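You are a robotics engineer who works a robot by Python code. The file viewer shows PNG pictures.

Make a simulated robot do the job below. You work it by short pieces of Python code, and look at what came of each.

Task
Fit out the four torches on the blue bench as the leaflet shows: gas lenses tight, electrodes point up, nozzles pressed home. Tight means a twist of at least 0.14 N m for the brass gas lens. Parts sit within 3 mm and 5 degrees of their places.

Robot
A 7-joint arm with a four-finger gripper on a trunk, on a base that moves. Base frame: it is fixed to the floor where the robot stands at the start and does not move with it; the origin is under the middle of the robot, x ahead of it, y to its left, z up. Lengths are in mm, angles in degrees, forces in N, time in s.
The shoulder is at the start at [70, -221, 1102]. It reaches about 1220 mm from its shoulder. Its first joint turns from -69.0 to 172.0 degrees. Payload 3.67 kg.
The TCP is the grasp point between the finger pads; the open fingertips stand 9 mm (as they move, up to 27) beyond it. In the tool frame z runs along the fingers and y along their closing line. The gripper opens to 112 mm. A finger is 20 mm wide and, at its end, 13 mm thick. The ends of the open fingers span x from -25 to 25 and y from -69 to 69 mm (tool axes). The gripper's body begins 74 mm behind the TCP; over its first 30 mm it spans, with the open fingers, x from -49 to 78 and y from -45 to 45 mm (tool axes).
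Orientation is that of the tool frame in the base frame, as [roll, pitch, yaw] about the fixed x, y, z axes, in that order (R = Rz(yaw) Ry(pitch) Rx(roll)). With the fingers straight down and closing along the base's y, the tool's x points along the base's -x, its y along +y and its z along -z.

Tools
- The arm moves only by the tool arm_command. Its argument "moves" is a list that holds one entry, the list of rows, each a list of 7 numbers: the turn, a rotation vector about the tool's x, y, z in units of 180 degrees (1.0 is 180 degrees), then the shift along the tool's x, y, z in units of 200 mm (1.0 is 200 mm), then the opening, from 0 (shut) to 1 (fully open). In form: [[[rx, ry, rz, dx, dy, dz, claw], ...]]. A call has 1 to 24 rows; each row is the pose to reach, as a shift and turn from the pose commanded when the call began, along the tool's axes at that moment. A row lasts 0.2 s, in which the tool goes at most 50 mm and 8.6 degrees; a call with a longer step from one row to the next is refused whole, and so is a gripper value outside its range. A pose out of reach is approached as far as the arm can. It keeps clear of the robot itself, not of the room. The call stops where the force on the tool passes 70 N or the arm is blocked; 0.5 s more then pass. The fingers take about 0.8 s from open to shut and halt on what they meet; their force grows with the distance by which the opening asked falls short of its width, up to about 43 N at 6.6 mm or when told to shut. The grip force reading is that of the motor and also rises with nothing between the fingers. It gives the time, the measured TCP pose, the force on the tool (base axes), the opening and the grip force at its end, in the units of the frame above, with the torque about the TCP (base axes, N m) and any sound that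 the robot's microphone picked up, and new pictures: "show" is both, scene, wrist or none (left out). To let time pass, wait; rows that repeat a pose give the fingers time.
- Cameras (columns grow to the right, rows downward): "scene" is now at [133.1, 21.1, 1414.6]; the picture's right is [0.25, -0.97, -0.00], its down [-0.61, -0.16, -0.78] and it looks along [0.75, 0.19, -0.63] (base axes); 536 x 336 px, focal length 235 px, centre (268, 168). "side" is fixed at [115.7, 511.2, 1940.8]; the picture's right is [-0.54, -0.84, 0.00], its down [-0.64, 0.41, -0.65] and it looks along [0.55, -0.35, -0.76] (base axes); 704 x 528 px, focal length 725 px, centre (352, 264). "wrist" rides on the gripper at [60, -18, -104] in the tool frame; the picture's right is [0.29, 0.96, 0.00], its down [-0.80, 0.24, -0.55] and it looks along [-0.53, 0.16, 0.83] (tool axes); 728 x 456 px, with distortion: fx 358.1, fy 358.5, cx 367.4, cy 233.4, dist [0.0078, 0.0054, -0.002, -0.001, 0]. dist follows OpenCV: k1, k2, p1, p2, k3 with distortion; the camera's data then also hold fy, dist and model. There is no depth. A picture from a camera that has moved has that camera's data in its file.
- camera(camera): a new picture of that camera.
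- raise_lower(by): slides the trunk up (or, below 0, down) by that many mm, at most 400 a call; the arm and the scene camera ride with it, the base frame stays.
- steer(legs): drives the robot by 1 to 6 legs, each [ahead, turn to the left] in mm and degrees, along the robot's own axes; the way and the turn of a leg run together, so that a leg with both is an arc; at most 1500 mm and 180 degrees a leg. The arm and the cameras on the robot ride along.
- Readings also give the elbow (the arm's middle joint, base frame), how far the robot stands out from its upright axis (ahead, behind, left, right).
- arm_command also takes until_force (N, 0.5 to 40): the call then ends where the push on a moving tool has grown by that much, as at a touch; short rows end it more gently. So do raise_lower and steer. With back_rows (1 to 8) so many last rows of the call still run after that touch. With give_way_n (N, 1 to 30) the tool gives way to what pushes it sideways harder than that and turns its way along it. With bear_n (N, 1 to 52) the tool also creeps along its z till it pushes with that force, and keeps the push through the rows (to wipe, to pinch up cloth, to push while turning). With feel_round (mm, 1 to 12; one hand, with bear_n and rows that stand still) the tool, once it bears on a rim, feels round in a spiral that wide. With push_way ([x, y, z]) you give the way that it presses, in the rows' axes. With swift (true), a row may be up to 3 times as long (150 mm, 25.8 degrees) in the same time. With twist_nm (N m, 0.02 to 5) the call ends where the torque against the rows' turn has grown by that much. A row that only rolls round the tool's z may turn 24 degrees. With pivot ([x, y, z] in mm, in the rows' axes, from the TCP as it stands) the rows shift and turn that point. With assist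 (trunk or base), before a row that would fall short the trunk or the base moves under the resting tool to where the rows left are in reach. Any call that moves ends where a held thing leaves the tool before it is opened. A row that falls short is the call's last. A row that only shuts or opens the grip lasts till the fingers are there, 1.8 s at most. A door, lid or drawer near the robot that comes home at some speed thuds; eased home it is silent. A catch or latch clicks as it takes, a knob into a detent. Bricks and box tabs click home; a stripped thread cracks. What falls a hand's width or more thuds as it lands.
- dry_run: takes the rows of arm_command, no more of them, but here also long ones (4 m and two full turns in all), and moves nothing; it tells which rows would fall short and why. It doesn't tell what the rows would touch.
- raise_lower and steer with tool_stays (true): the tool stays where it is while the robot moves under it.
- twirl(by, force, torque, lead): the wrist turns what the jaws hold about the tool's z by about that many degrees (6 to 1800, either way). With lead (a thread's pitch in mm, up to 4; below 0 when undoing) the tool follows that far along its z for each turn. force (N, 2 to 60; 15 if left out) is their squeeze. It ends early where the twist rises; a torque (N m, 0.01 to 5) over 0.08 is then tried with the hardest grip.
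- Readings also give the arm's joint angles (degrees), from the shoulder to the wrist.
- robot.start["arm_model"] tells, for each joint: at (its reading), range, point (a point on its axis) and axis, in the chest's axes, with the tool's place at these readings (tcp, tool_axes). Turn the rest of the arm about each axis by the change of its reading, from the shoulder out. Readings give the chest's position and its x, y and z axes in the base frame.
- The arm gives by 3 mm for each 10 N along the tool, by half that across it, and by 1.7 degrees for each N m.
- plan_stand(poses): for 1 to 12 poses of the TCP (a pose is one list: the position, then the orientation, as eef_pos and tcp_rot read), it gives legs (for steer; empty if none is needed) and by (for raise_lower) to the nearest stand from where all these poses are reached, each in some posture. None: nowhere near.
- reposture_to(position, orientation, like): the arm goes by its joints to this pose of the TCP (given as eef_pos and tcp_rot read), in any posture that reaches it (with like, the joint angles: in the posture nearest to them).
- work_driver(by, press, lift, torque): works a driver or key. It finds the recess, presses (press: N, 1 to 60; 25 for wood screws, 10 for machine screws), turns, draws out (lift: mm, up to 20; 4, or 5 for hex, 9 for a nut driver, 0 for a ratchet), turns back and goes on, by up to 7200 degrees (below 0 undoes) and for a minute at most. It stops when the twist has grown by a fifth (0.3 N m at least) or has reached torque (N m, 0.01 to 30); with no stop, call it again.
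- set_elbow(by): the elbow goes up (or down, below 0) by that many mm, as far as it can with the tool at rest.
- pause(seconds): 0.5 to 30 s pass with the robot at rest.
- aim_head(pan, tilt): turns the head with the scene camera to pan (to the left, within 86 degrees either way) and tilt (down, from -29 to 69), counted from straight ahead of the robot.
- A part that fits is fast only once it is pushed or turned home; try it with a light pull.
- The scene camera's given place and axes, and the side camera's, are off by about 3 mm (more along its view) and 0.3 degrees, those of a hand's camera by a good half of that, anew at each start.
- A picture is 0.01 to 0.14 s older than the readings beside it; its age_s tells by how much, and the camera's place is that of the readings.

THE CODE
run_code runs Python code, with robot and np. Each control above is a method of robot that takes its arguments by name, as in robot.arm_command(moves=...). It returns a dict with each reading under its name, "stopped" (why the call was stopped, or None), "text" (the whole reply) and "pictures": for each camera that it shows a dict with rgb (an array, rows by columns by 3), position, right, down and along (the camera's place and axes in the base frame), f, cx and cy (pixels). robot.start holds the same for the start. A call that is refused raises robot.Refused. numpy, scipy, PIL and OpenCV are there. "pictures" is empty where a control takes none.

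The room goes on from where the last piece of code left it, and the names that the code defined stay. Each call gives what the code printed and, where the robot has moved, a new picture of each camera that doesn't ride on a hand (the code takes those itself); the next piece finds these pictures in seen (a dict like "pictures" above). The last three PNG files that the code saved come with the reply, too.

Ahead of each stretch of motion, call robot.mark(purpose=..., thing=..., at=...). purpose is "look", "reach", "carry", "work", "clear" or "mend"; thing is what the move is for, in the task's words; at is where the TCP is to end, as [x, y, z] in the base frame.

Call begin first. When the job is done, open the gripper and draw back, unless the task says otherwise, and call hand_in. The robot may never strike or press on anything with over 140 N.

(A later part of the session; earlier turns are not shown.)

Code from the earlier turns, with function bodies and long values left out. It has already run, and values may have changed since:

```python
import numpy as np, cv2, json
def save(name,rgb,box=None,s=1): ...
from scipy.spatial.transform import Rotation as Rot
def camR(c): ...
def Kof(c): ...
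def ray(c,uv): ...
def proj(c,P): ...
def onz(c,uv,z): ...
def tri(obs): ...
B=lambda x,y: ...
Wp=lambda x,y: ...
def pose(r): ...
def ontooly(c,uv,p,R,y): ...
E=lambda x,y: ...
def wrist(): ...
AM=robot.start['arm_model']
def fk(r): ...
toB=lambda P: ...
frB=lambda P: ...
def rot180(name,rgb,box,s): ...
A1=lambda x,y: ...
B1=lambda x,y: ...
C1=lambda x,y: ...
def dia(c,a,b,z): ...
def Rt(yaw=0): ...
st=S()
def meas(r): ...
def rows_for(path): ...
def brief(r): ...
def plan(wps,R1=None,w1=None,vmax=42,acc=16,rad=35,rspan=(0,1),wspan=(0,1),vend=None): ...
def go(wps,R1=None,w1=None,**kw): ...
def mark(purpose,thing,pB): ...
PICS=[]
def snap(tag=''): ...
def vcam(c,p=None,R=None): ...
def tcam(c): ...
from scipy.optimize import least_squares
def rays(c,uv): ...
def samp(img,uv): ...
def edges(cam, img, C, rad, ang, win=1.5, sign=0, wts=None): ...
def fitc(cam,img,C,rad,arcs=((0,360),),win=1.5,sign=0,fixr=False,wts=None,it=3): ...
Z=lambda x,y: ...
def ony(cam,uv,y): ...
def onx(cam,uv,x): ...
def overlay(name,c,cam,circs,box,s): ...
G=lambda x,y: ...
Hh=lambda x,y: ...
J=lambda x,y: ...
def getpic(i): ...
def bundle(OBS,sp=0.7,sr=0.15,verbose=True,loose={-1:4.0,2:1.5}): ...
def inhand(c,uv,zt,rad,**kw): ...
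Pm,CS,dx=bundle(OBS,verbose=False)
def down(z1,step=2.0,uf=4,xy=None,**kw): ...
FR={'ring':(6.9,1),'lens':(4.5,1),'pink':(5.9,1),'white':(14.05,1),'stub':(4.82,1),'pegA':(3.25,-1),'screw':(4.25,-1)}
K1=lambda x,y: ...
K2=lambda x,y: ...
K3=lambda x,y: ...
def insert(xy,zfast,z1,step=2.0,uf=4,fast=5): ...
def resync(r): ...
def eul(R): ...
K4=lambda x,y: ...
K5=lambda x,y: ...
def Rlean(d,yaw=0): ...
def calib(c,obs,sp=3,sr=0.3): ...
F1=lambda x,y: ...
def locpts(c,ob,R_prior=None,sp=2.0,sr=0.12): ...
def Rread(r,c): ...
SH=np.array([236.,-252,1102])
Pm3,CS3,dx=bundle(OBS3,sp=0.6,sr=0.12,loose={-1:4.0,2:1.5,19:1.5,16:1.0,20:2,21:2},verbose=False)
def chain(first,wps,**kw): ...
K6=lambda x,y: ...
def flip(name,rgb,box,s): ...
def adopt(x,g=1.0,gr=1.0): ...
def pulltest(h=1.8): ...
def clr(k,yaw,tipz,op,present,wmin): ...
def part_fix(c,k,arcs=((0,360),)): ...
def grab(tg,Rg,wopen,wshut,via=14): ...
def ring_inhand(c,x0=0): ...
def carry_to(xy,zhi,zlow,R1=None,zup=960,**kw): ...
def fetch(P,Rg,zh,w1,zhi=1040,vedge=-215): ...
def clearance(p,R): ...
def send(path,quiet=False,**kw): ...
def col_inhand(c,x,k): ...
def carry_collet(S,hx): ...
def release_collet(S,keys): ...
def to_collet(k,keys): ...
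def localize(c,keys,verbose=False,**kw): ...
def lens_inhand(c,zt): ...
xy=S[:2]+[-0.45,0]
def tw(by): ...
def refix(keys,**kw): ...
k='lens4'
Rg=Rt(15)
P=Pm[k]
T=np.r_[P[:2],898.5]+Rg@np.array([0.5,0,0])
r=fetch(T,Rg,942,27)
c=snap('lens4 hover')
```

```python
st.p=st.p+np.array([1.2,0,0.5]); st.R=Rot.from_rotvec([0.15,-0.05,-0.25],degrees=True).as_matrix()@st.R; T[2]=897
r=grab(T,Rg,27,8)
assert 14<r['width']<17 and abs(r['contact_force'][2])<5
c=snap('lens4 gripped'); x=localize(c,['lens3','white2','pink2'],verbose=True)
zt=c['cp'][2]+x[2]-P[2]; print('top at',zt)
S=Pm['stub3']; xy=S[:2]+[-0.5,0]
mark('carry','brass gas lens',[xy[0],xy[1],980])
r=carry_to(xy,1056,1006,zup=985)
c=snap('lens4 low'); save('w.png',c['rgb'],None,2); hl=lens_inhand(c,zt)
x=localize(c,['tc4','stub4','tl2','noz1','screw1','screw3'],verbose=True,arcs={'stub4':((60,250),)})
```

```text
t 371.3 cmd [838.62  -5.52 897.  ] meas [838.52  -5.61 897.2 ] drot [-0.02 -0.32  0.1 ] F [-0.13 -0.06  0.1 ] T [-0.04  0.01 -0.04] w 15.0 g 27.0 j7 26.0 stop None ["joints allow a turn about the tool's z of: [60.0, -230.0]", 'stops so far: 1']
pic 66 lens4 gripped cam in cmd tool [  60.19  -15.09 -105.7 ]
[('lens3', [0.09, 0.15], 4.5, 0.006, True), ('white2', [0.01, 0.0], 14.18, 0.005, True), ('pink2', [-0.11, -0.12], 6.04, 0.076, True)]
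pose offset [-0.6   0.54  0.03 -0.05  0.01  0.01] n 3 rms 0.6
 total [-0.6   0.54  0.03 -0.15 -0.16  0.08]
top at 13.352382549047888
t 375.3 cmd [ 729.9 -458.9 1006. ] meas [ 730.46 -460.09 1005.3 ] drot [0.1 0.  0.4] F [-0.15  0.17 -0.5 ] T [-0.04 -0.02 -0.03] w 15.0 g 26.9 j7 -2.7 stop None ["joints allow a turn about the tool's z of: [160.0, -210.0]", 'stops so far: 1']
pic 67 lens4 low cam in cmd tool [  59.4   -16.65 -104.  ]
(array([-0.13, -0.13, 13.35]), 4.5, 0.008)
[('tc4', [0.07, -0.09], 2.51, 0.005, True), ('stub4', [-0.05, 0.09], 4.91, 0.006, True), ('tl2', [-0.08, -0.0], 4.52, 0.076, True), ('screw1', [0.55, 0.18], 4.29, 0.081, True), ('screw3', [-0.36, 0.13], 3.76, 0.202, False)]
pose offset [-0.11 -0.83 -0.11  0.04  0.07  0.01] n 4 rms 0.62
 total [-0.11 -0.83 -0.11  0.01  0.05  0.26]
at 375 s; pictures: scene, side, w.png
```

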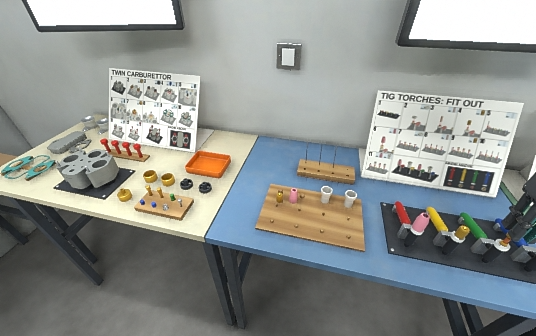

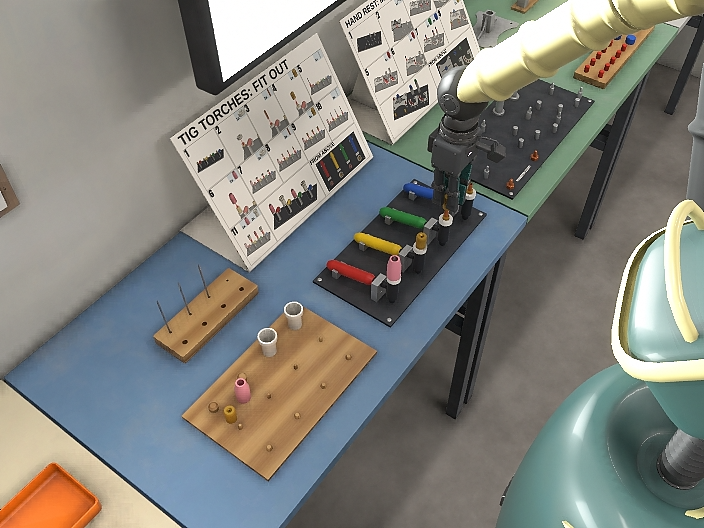

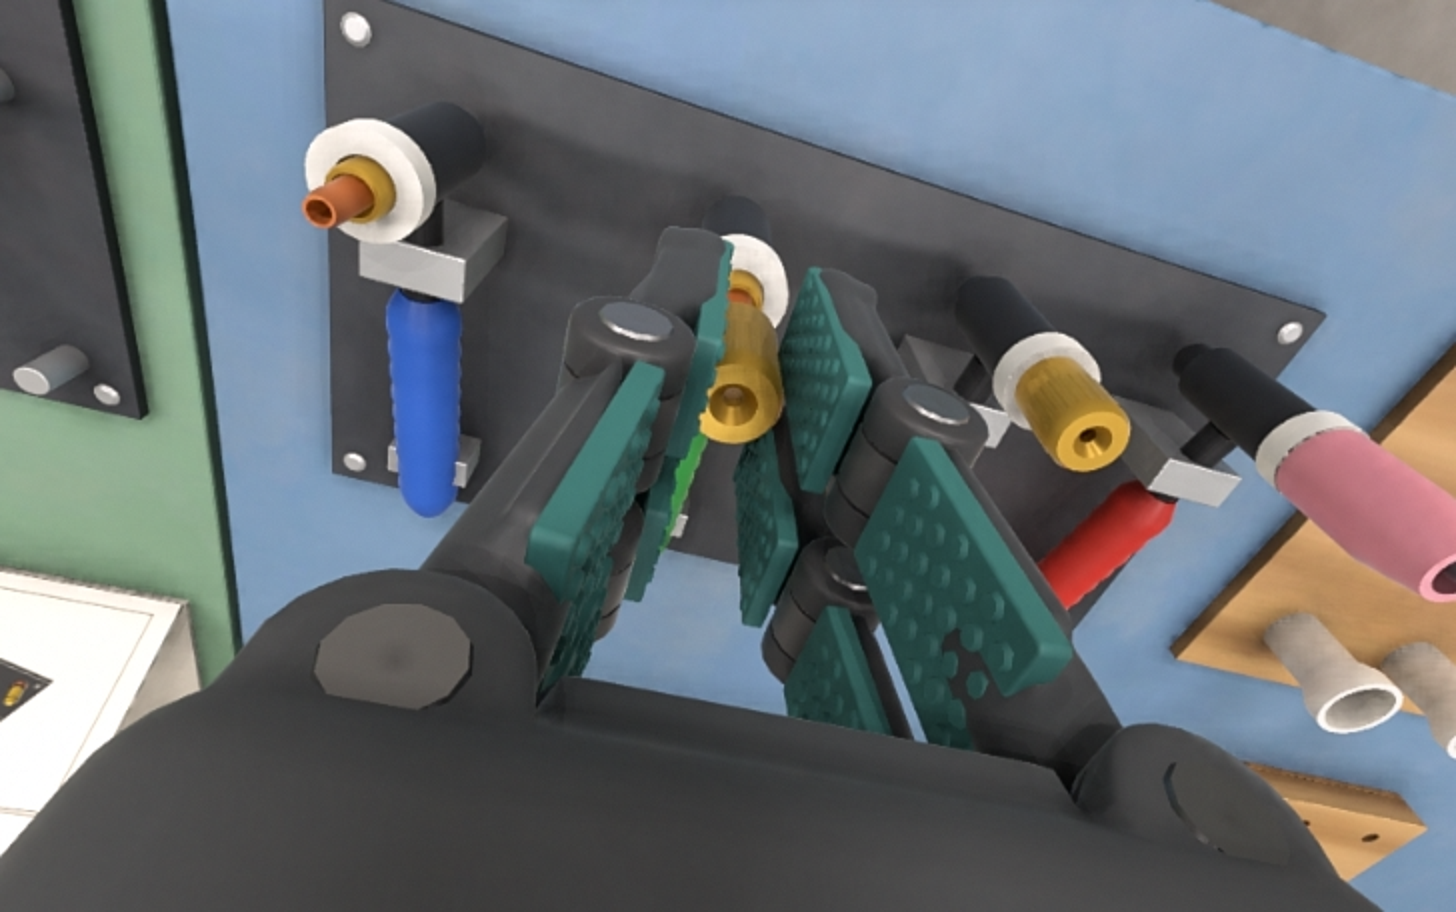

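```python
st.p=st.p+np.array([-0.1,-0.65,-0.1]); xy=S[:2]+[-0.25,0.05]
r=insert(xy,988.5,974.5,step=1.5,uf=4)
c=snap('lens4 on'); save('a.png',c['rgb'],(310,110,430,260),6)
x=localize(c,['tc4','tl2','screw1','screw3']); top=st.p[2]+x[2]-zt; print('lens top z',top)
if r['stopped'] and 965.5<top<968.3:
    mark('work','brass gas lens',[xy[0],xy[1],976])
    r=tw(1800)
    c=snap('twirled'); save('b.png',c['rgb'],(310,110,430,260),6)
```

```text
t 377.8 cmd [ 730.15 -458.85  981.8 ] meas [ 730.38 -457.8   981.8 ] drot [0.  0.  0.4] F [-0.92 -1.25 -0.9 ] T [-0.05  0.05 -0.03] w 15.0 g 27.0 j7 -2.3 stop stopped in row 10: the force on the tool changed by as much as was asked; the commanded pose now lies on the row's line, as far along as the tool got ["joints allow a turn about the tool's z of: [170.0, -210.0]", 'stops so far: 1', "stopped in row 10: the force on the tool changed by as much as was asked; the commanded pose now lies on the row's line, as far along as the tool got"]
pic 68 lens4 on cam in cmd tool [  58.65  -16.34 -105.3 ]
pose offset [ 0.18  0.4  -0.56  0.04  0.04  0.  ] n 4 rms 0.68
 total [ 0.18  0.4  -0.56 -0.07  0.09  0.23]
lens top z 967.8923392729243
436.1 [ 730.09 -458.55  979.1 ] [   0.6    0.8 -141.2] rolled 1040.0 strokes 7 stop None [150.6, -10.1, -34.5, 123.1, 37.6, -42.1, 84.3] ['stops so far: 1']
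pic 69 twirled cam in cmd tool [  60.96  -19.64 -103.97]
at 436 s; pictures: scene, side, a.png, b.png
```

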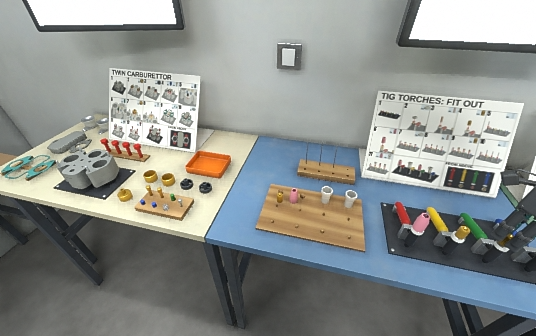

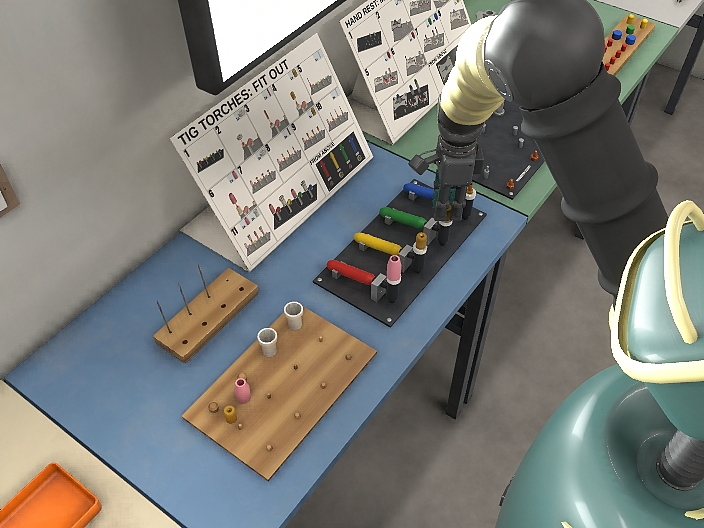

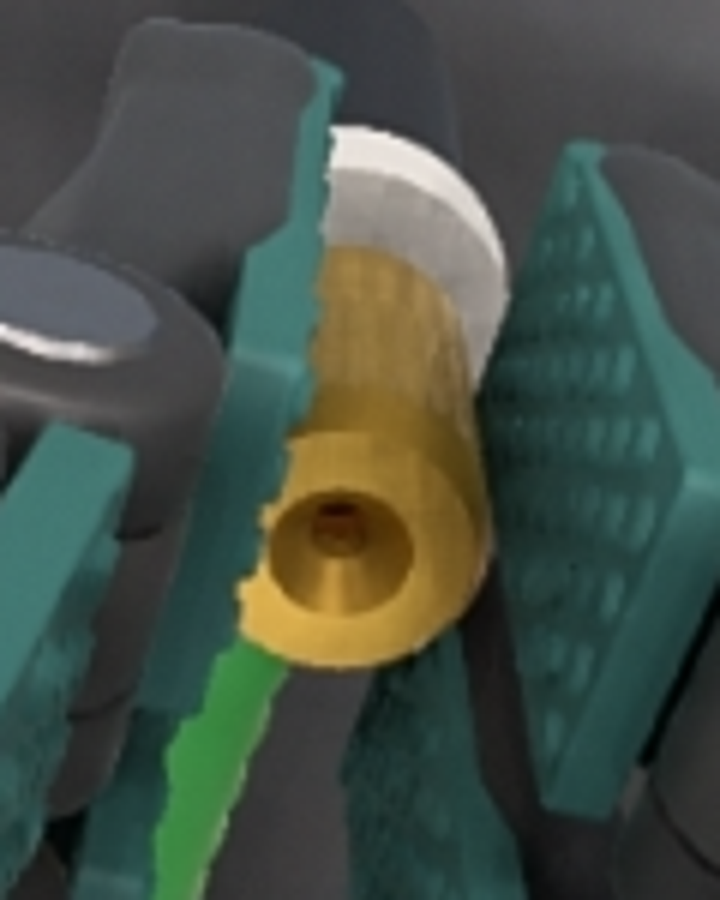

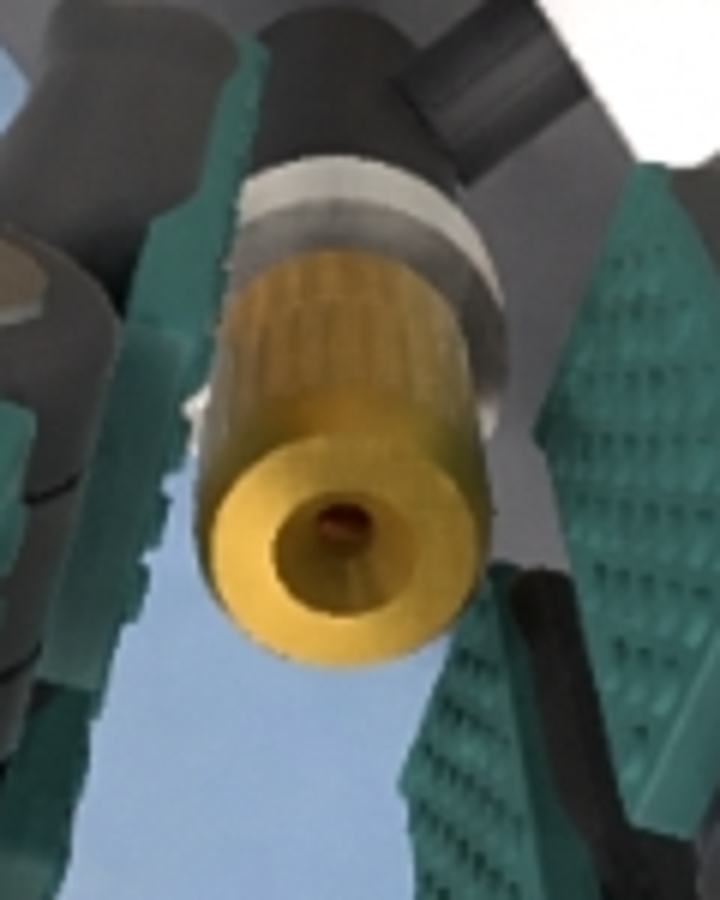

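```python
r=tw(900)
c=snap('twirled'); save('w.png',c['rgb'],None,2); print(eul(Rread(r,c)),toB(fk(r)[0]))
```

```text
479.6 [ 730.41 -459.1   978.1 ] [  0.9  -0.2 -86.9] rolled 493.0 strokes 5 stop the twist at the wrist rose to the torque asked for [160.0, 8.2, -21.2, 123.2, 0.2, -34.4, 64.0] ['stops so far: 1']
pic 70 twirled cam in cmd tool [  62.4   -17.31 -104.4 ]
[  0.79  -0.16 -86.85] [ 729.8  -458.28  978.3 ]
at 480 s; pictures: scene, side, w.png
```

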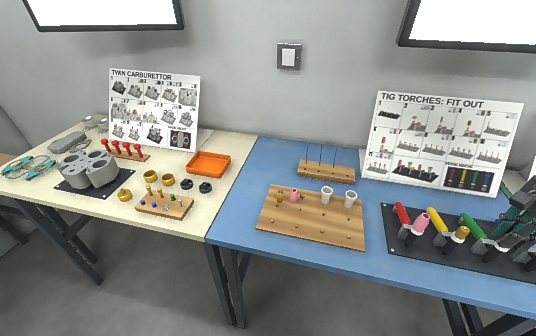

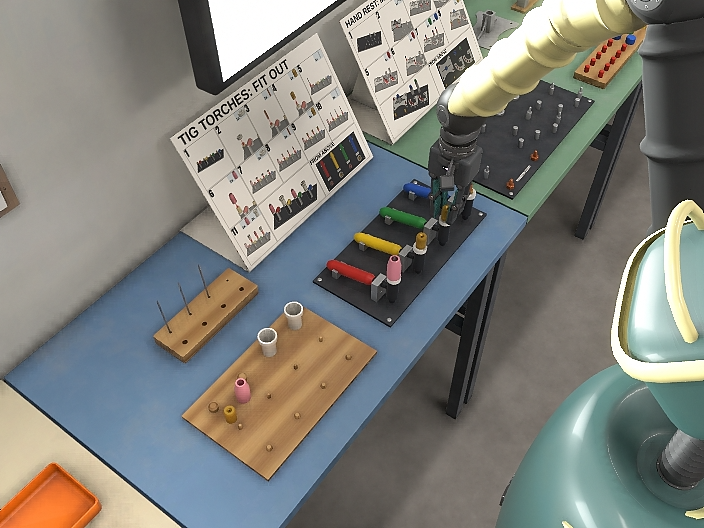

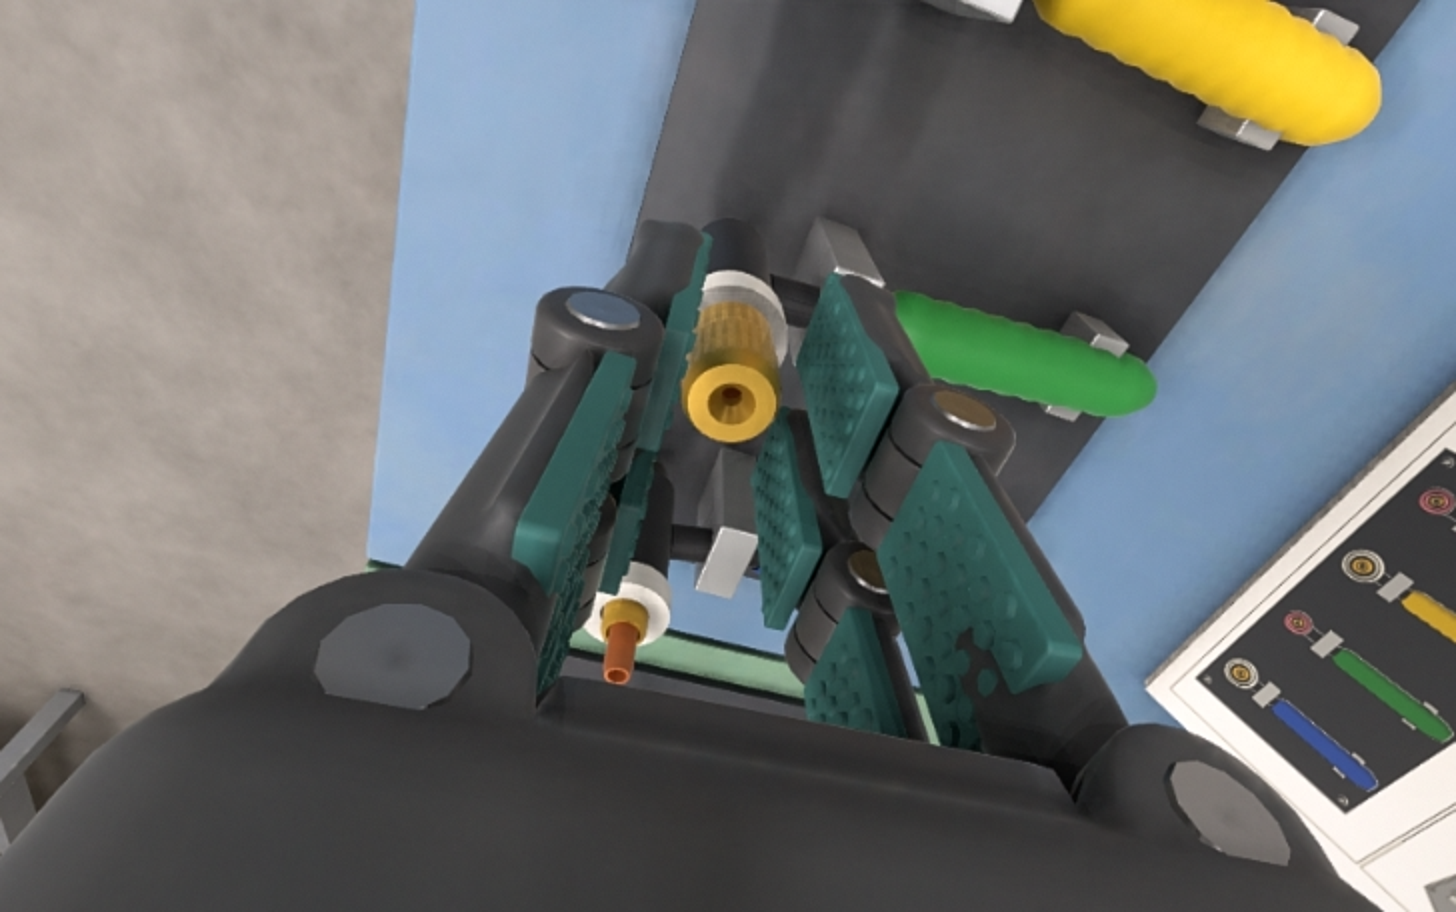

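```python
refix(['tl3','tc4'])
k='lens3'; Rg=Rt(-75); P=Pm[k]; T=np.r_[P[:2],897]+Rg@np.array([0.4,0,0])
mark('reach','brass gas lens',T)
r=fetch(T,Rg,942,29)
c=snap('lens3 hover'); save('w.png',c['rgb'],None,2)
x=localize(c,['lens3','pink2','white2','pegA3','pegA4','pegA2'],verbose=True,sp=4)
```

```text
[('tl3', [-0.02, -0.0], 4.5, 0.004, True), ('tc4', [0.04, -0.01], 2.37, 0.079, True)]
pose offset [ 0.    0.99 -0.42  0.01  0.   -0.04] n 2 rms 0.24
 total [ 0.    0.99 -0.42  0.01  0.   -0.04]
[ 730.41 -458.12  977.68] [  0.79  -0.15 -86.89]
t 483.8 cmd [806.93  80.72 942.  ] meas [804.92  81.97 941.1 ] drot [ 0.12 -0.07 -0.  ] F [-0.63  0.03 -0.1 ] T [-0.01 -0.04  0.01] w 28.2 g 0.1 j7 110.6 stop None ["joints allow a turn about the tool's z of: [0.0, -330.0]", 'stops so far: 1']
pic 71 lens3 hover cam in cmd tool [  61.93  -18.53 -104.4 ]
[('lens3', [0.24, 0.19], 4.54, 0.006, True), ('pink2', [-0.02, 0.03], 6.0, 0.006, True), ('white2', [0.6, 0.49], 14.09, 0.373, False), ('pegA3', [-0.06, -0.07], 3.27, 0.072, True), ('pegA4', [0.01, -0.14], 3.33, 0.005, True), ('pegA2', [-0.06, 0.14], 3.23, 0.083, True)]
pose offset [-1.11  0.72 -0.17  0.01 -0.05  0.  ] n 5 rms 0.76
 total [-1.11  0.72 -0.17  0.09 -0.04 -0.03]
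at 484 s; pictures: scene, side, w.png
```

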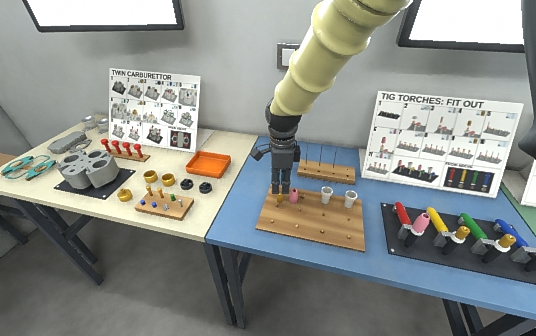

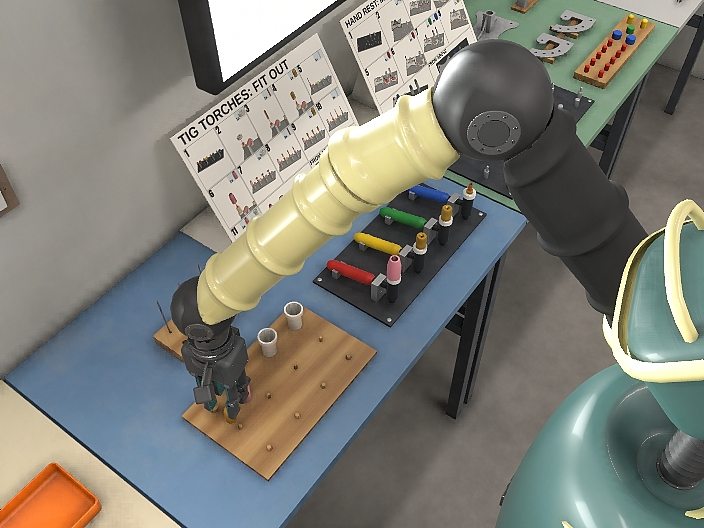

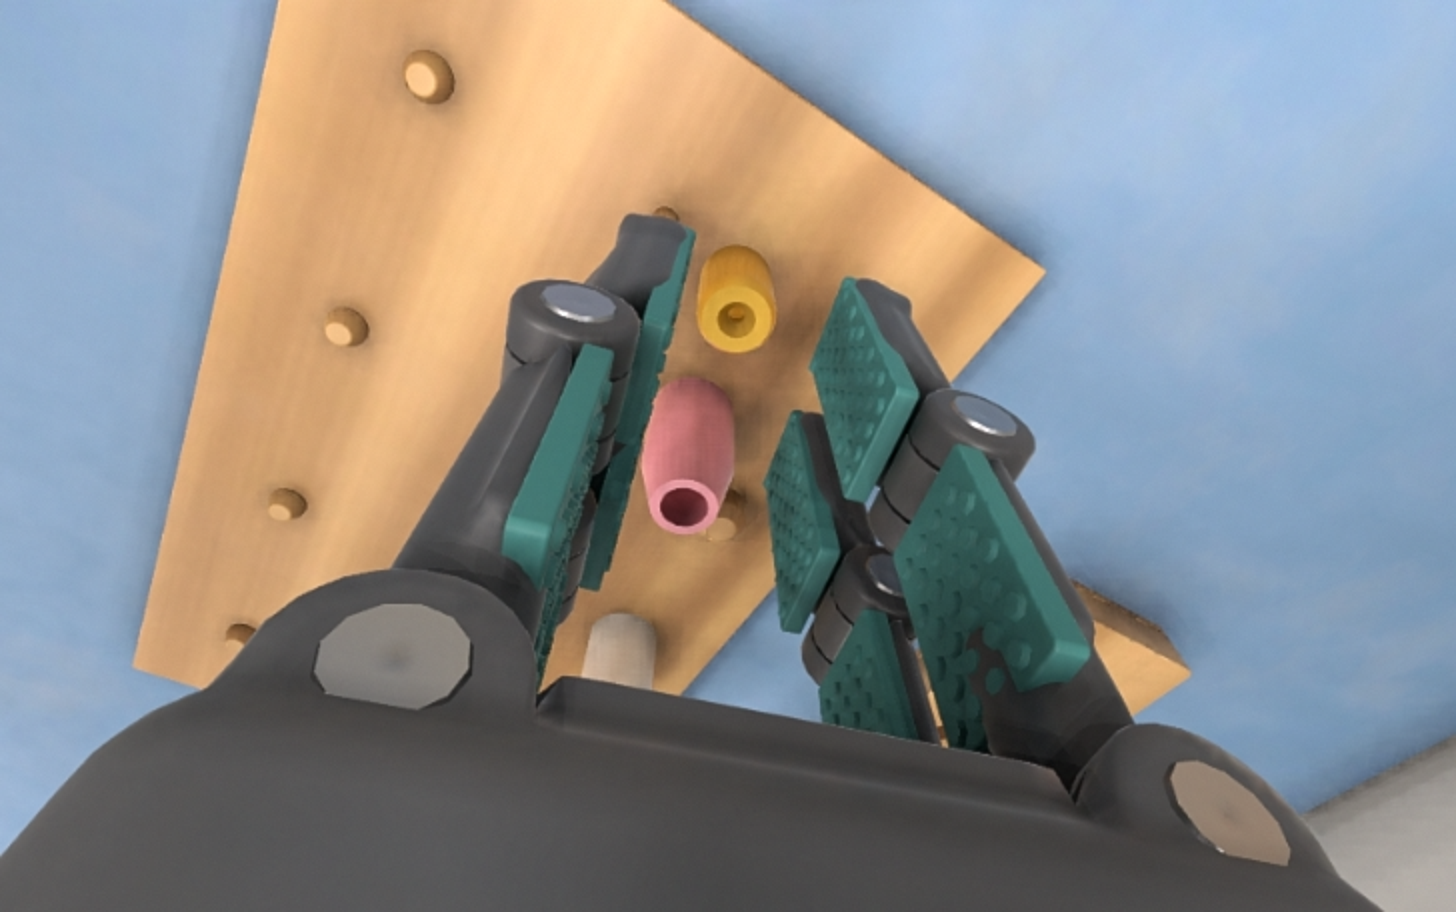

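```python
st.p=st.p+np.array([-1.0,0.55,-0.15]); T[:2]+=[0.2,0.15]
r=grab(T,Rg,29,8)
assert 14<r['width']<17 and abs(r['contact_force'][2])<5
c=snap('lens3 gripped'); x=localize(c,['pegA3','pegA4','pegA2','pink2'],verbose=True)
zt=c['cp'][2]+x[2]-P[2]; print('top at',zt)
S=Pm['stub4']; xy=S[:2]+[-0.4,0]
mark('carry','brass gas lens',[xy[0],xy[1],980])
r=carry_to(xy,1056,1006,zup=990,vmax=45)
c=snap('lens3 low'); save('w.png',c['rgb'],None,2); hl=lens_inhand(c,zt)
x=localize(c,['tl3','tl2','screw3'],verbose=True)
print(proj(c['fit'],[Pm['gscrew'],Pm['gstud'],Pm['pc']])*2+1)
```

```text
t 485.5 cmd [807.13  80.87 897.  ] meas [807.22  80.43 895.7 ] drot [ 0.12 -0.07 -0.  ] F [-0.73 -0.79 -0.3 ] T [-0.01 -0.03 -0.03] w 15.8 g 32.5 j7 114.6 stop None ["joints allow a turn about the tool's z of: [0.0, -330.0]", 'stops so far: 1']
pic 72 lens3 gripped cam in cmd tool [  59.72  -17.21 -102.5 ]
[('pegA3', [-0.05, -0.03], 3.3, 0.077, True), ('pegA4', [0.01, -0.02], 3.41, 0.077, True), ('pegA2', [-0.03, 0.06], 3.17, 0.081, True), ('pink2', [0.03, 0.05], 6.02, 0.01, True)]
pose offset [ 0.03  0.12 -0.55  0.02 -0.06  0.03] n 4 rms 0.32
 total [ 0.03  0.12 -0.55  0.1  -0.06  0.03]
top at 12.774143100576907
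t 491.0 cmd [ 730.3 -549.  1006. ] meas [ 730.58 -549.37 1005.4 ] drot [-0.1 -0.2 -0. ] F [-0.06  0.13 -0.1 ] T [-0.01  0.01  0.02] w 15.8 g 32.0 j7 30.6 stop None ["joints allow a turn about the tool's z of: [140.0, -200.0]", 'stops so far: 1']
pic 73 lens3 low cam in cmd tool [  59.12  -17.45 -103.  ]
(array([-0.22, -0.09, 12.77]), 4.54, 0.015)
[('tl3', [0.05, 0.06], 4.52, 0.079, True), ('tl2', [-0.02, -0.05], 4.49, 0.064, True), ('screw3', [-0.17, -0.08], 3.75, 0.153, True)]
pose offset [ 0.35 -0.89 -0.16  0.04 -0.03  0.03] n 3 rms 0.33
 total [ 0.35 -0.89 -0.16 -0.11 -0.15  0.04]
[[350.47 449.43]
 [303.19 440.32]
 [628.13  79.34]]
at 491 s; pictures: scene, side, w.png
```

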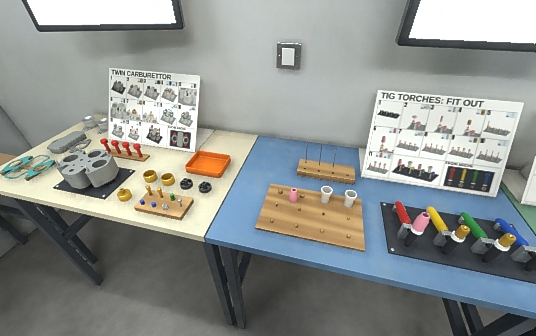

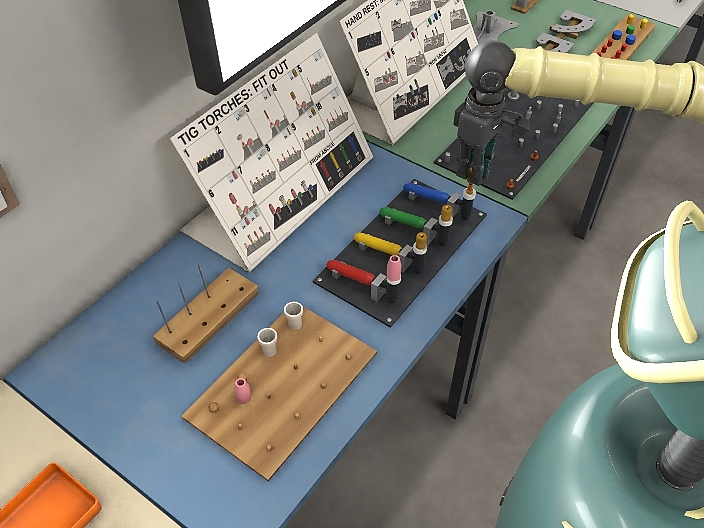

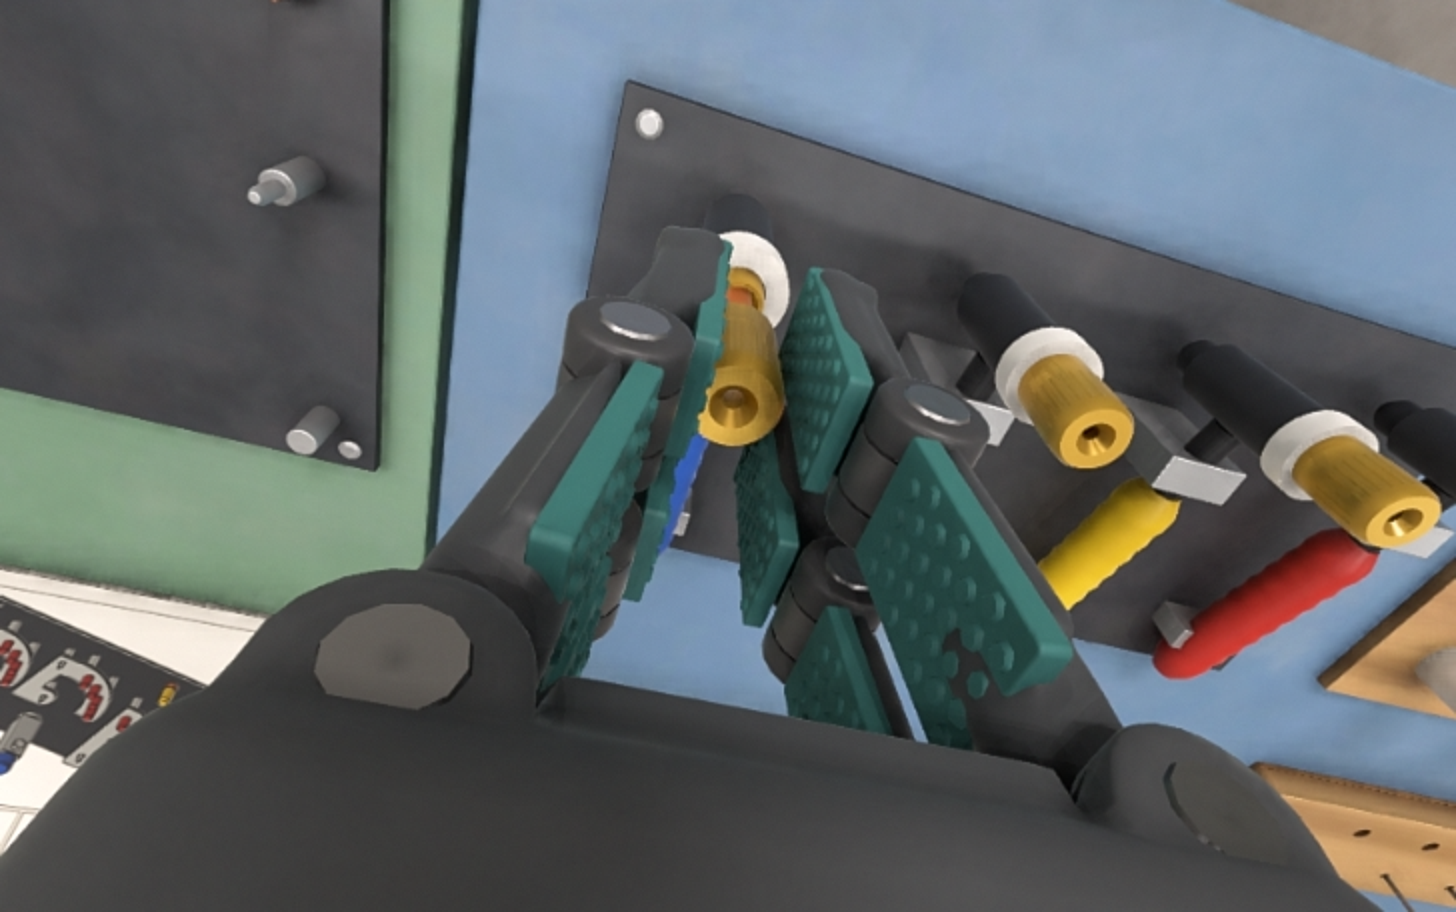

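```python
st.p=st.p+np.array([0.35,-0.75,-0.1]); xy=S[:2]+[-0.3,0.05]
r=insert(xy,988.5,974.5,step=1.5,uf=4)
c=snap('lens3 on'); save('a.png',c['rgb'],(310,110,430,260),6)
x=localize(c,['tl3','tl2','screw3']); top=st.p[2]+x[2]-zt; print('lens top z',top)
if r['stopped'] and 965.5<top<968.5:
    mark('work','brass gas lens',[xy[0],xy[1],976])
    r=tw(1800)
    c=snap('twirled'); save('b.png',c['rgb'],(310,110,430,260),6)
```

```text
t 493.9 cmd [ 730.4  -548.95  979.1 ] meas [ 731.06 -549.78  979.1 ] drot [ 0.  -0.2 -0. ] F [0.35 3.94 0.1 ] T [ 0.06  0.03 -0.04] w 15.8 g 32.1 j7 31.2 stop stopped in row 12: the force on the tool changed by as much as was asked; the commanded pose now lies on the row's line, as far along as the tool got ["joints allow a turn about the tool's z of: [140.0, -200.0]", 'stops so far: 1', "stopped in row 12: the force on the tool changed by as much as was asked; the commanded pose now lies on the row's line, as far along as the tool got"]
pic 74 lens3 on cam in cmd tool [  58.93  -16.75 -104.2 ]
pose offset [ 0.62  0.72 -0.18 -0.   -0.01  0.01] n 2 rms 0.17
 total [ 0.62  0.72 -0.18 -0.09 -0.1   0.02]
lens top z 966.1442954846545
557.3 [ 730.66 -548.33  977.4 ] [   0.1   -0.7 -135.7] rolled 832.0 strokes 9 stop None [170.0, 73.7, 11.5, 117.2, -75.6, -84.2, 165.2] ['stops so far: 1']
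pic 75 twirled cam in cmd tool [  61.25  -19.08 -106.09]
at 557 s; pictures: scene, side, a.png, b.png
```

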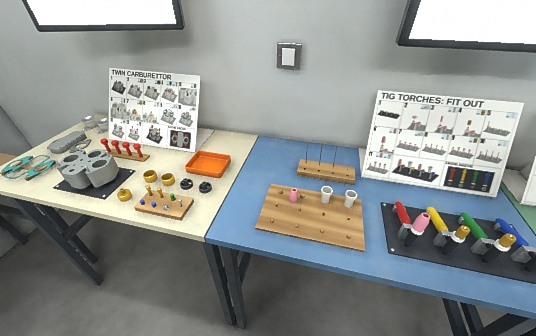

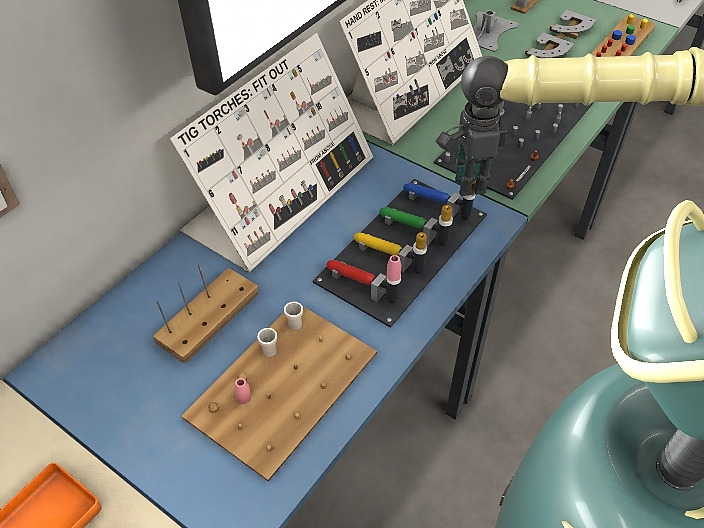

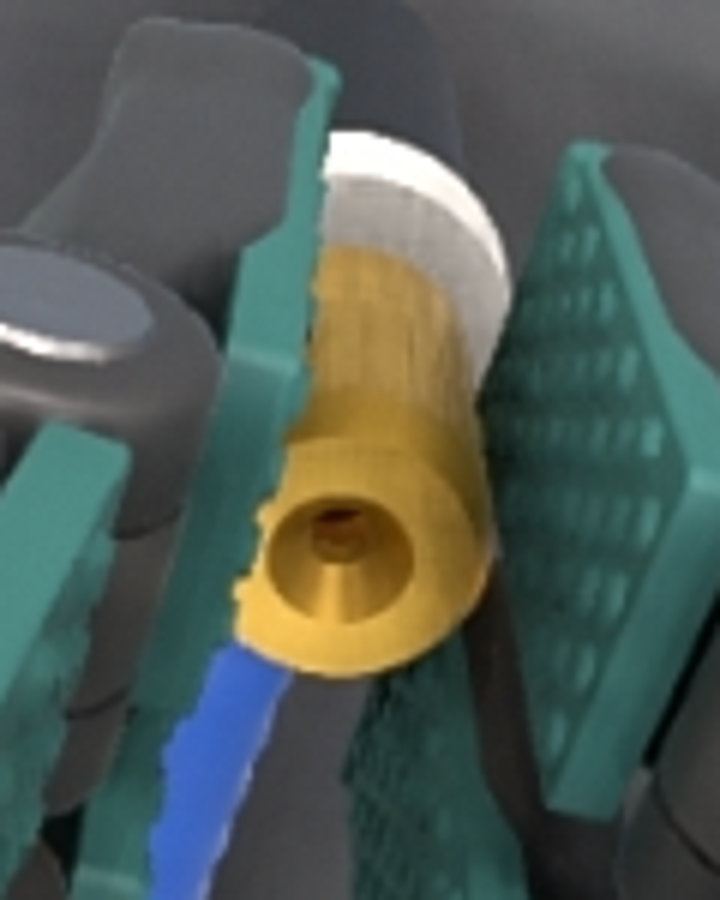

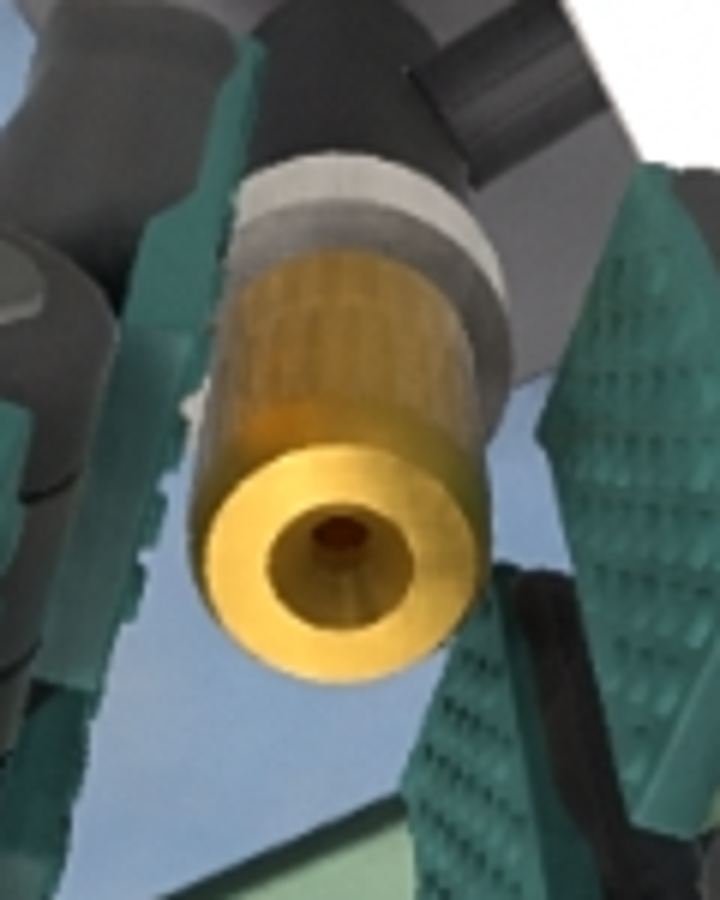

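```python
print(toB(r['elbow']),r['stands out'])
assert r['elbow'][2]>1050
r=tw(1080); print(toB(r['elbow']))
c=snap('twirled'); save('w.png',c['rgb'],None,2); print(eul(Rread(r,c)),toB(fk(r)[0]))
```

```text
[ 297.86 -750.5  1239.7 ] [621.0, 280.0, 300.0, 811.0]
604.9 [ 731.11 -548.83  976.1 ] [  -0.5   -0.3 -143.8] rolled 164.0 strokes 7 stop the arm has no room for the strokes [169.4, 74.5, 12.3, 116.8, -75.4, -84.6, 172.8] ['stops so far: 1']
[ 299.07 -752.37 1236.3 ]
pic 76 twirled cam in cmd tool [  60.63  -20.33 -103.95]
[  -0.6    -0.22 -143.71] [ 731.87 -547.88  975.9 ]
at 605 s; pictures: scene, side, w.png
```

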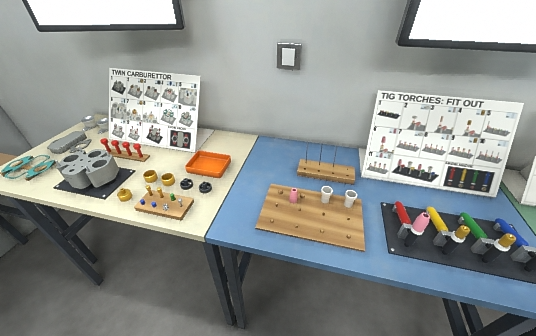

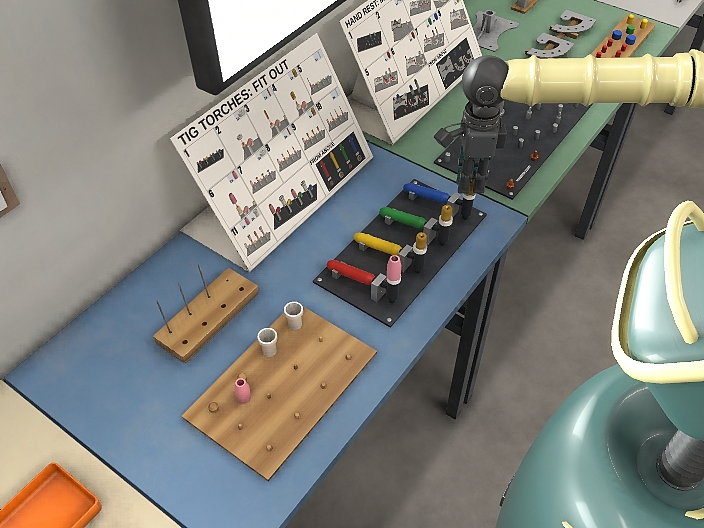

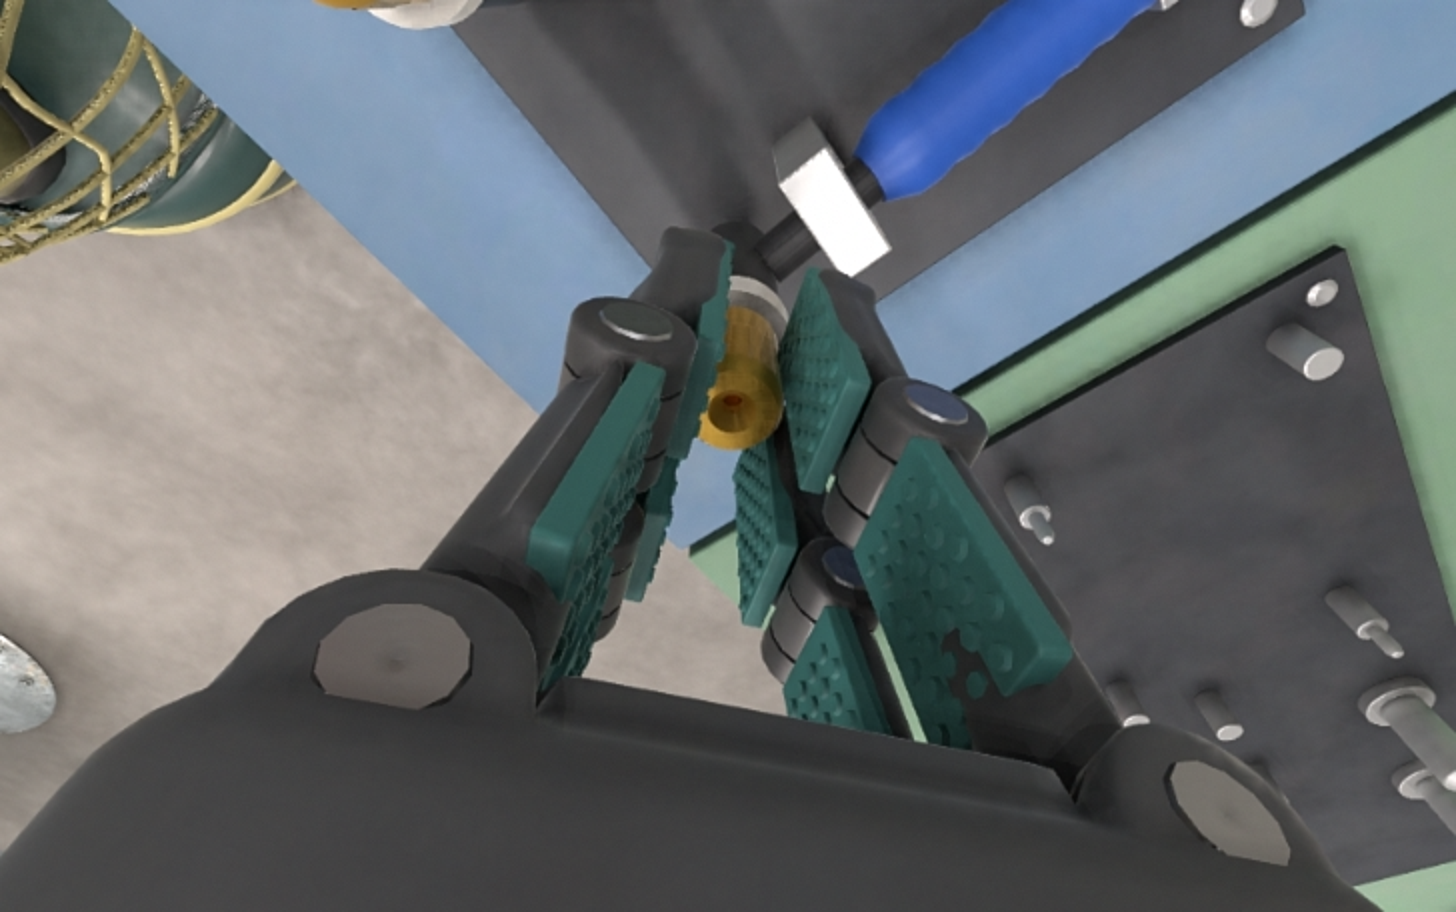

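```python
print(r['text'])
def fkq(q):
    T=np.eye(4); El=None
    for j,(a,pt,dq) in enumerate(zip(AM['axis'],AM['point'],np.radians(np.array(q)-np.array(AM['at'])))):
        if j==3: El=T[:3,:3]@np.array(pt)+T[:3,3]
        a=np.array(a)/np.linalg.norm(a);Rm=Rot.from_rotvec(a*dq).as_matrix();M=np.eye(4);M[:3,:3]=Rm;M[:3,3]=np.array(pt)-Rm@np.array(pt);T=T@M
    return T[:3,:3]@np.array(AM['tcp'])+T[:3,3],T[:3,:3]@np.array(AM['tool_axes']).T,El
q=np.array(r['joint angles']); p0_,R0_,E0=fkq(q)
for dz in (0,100):
    qq=q.copy()
    for j2 in range(75,-11,-12):
        def f(y):
            z=np.r_[y[0],j2,y[1:]]; p,R,_=fkq(z); return np.r_[p-(p0_-[0,0,dz]),100*Rot.from_matrix(R@R0_.T).as_rotvec()]
        s=least_squares(f,np.r_[qq[0],qq[2:]]); qq=np.r_[s.x[0],j2,s.x[1:]]; print(dz,qq.round(0),fkq(qq)[2].round(0),round(s.cost,3))
```

```text
clock: 604.9
eef_pos: [880.1, -247.3, 976.1]
tcp_rot: [-179.5, 0.3, 57.4]
contact_force: [-5.4, -0.2, -0.1]
wrist_torque: [-0.03, -0.03, 0.02]
width: 15.4
grasp_force: 42.8
joint angles: [169.4, 74.5, 12.3, 116.8, -75.4, -84.6, 172.8]
elbow: [550.9, -593.3, 1236.3]
trunk travel left (down, up): [-546.0, 294.0]
robot x, y, heading: [166.2, 29.9, 21.1]
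stands out: [626.0, 280.0, 300.0, 813.0]
chest position: [166.4, 31.3, 1098.5]
chest axes: [[0.9322, 0.3619, 0.0001], [-0.3619, 0.9322, 0.0006], [0.0001, -0.0006, 1.0]]
head pan, tilt: [14.4, 39.1]
stops so far: 1
fingers rolled: 164.0
strokes: 7
stopped: the arm has no room for the strokes
0 [169.  75.  13. 117. -76. -85. 173.] [ 132. -721.  133.] 0.0
0 [173.  63.   1. 117. -68. -73. 169.] [ 135. -684.  231.] 0.0
0 [172.  51.  -7. 117. -58. -61. 162.] [ 151. -628.  316.] 0.0
0 [169.  39. -13. 117. -46. -51. 153.] [ 181. -555.  385.] 0.0
0 [165.  27. -20. 117. -29. -43. 138.] [ 224. -468.  433.] 0.0
0 [159.  15. -27. 117.  -5. -39. 118.] [ 277. -372.  454.] 0.0
0 [152.   3. -35. 117.  21. -41.  94.] [ 340. -270.  443.] 0.0
0 [141.  -9. -47. 117.  45. -50.  74.] [ 412. -166.  389.] 0.0
100 [161.  75.   9. 118. -81. -75. 174.] [ 149. -722.  122.] 0.0
100 [164.  63.  -1. 118. -74. -62. 171.] [ 171. -685.  216.] 0.0
100 [162.  51.  -8. 118. -64. -50. 165.] [ 205. -629.  296.] 0.0
100 [159.  39. -14. 118. -49. -39. 155.] [ 249. -555.  358.] 0.0
100 [154.  27. -20. 118. -27. -31. 136.] [ 300. -469.  397.] 0.0
100 [148.  15. -27. 118.   5. -28. 108.] [ 358. -372.  408.] 0.0
100 [141.   3. -36. 118.  37. -34.  80.] [ 419. -270.  384.] 0.0
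100 [130.  -9. -47. 118.  60. -47.  63.] [ 480. -166.  317.] 0.0
at 605 s; pictures: none, as the robot has not moved
```

```python
print(st.p, eul(st.R), st.w)
print(SH)
print(st.r['text'])
```

```text
[ 731.11 -548.83  976.1 ] [  -0.5   -0.3 -143.8] 15.4
[ 236. -252. 1102.]
clock: 604.9
eef_pos: [880.1, -247.3, 976.1]
tcp_rot: [-179.5, 0.3, 57.4]
contact_force: [-5.4, -0.2, -0.1]
wrist_torque: [-0.03, -0.03, 0.02]
width: 15.4
grasp_force: 42.8
joint angles: [169.4, 74.5, 12.3, 116.8, -75.4, -84.6, 172.8]
elbow: [550.9, -593.3, 1236.3]
trunk travel left (down, up): [-546.0, 294.0]
robot x, y, heading: [166.2, 29.9, 21.1]
stands out: [626.0, 280.0, 300.0, 813.0]
chest position: [166.4, 31.3, 1098.5]
chest axes: [[0.9322, 0.3619, 0.0001], [-0.3619, 0.9322, 0.0006], [0.0001, -0.0006, 1.0]]
head pan, tilt: [14.4, 39.1]
stops so far: 1
fingers rolled: 164.0
strokes: 7
stopped: the arm has no room for the strokes
at 605 s; pictures: none, as the robot has not moved
```

```python
mark('mend','blue gas lens',st.p)
r=send([(st.p,st.R,32)])
r=robot.raise_lower(by=70,tool_stays=True); print(r['text']); st.r=r; print(meas(r)[0],eul(meas(r)[1]))
```

```text
t 605.8 cmd [ 731.11 -548.83  976.1 ] meas [ 730.38 -550.16  975.2 ] drot [ 0.06 -0.08 -0.  ] F [ 0.24 -0.2  -0.2 ] T [-0.   -0.03 -0.01] w 32.0 g 0.1 j7 172.9 stop None ['mean force: [0.2, -0.77, 0.3]', "joints allow a turn about the tool's z of: [0.0, -340.0]", 'stops so far: 1']
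clock: 606.3
eef_pos: [879.9, -248.9, 975.2]
tcp_rot: [-179.5, 0.2, 57.4]
contact_force: [0.4, 0.0, -0.3]
wrist_torque: [0.01, 0.0, 0.0]
width: 32.0
grasp_force: 0.0
joint angles: [169.5, 74.6, 12.2, 116.9, -75.4, -84.6, 172.9]
elbow: [548.7, -593.8, 1236.3]
out of reach, approached as far as the arm can: row 1
trunk travel left (down, up): [-547.0, 293.0]
robot x, y, heading: [166.3, 29.9, 21.1]
stands out: [626.0, 280.0, 300.0, 813.0]
chest position: [166.8, 31.2, 1098.5]
chest axes: [[0.9321, 0.3621, -0.0002], [-0.3621, 0.9321, 0.0008], [0.0004, -0.0006, 1.0]]
head pan, tilt: [14.4, 39.1]
stops so far: 1
[ 730.34 -550.25  975.2 ] [  -0.5   -0.2 -143.8]
at 606 s; pictures: scene, side
```

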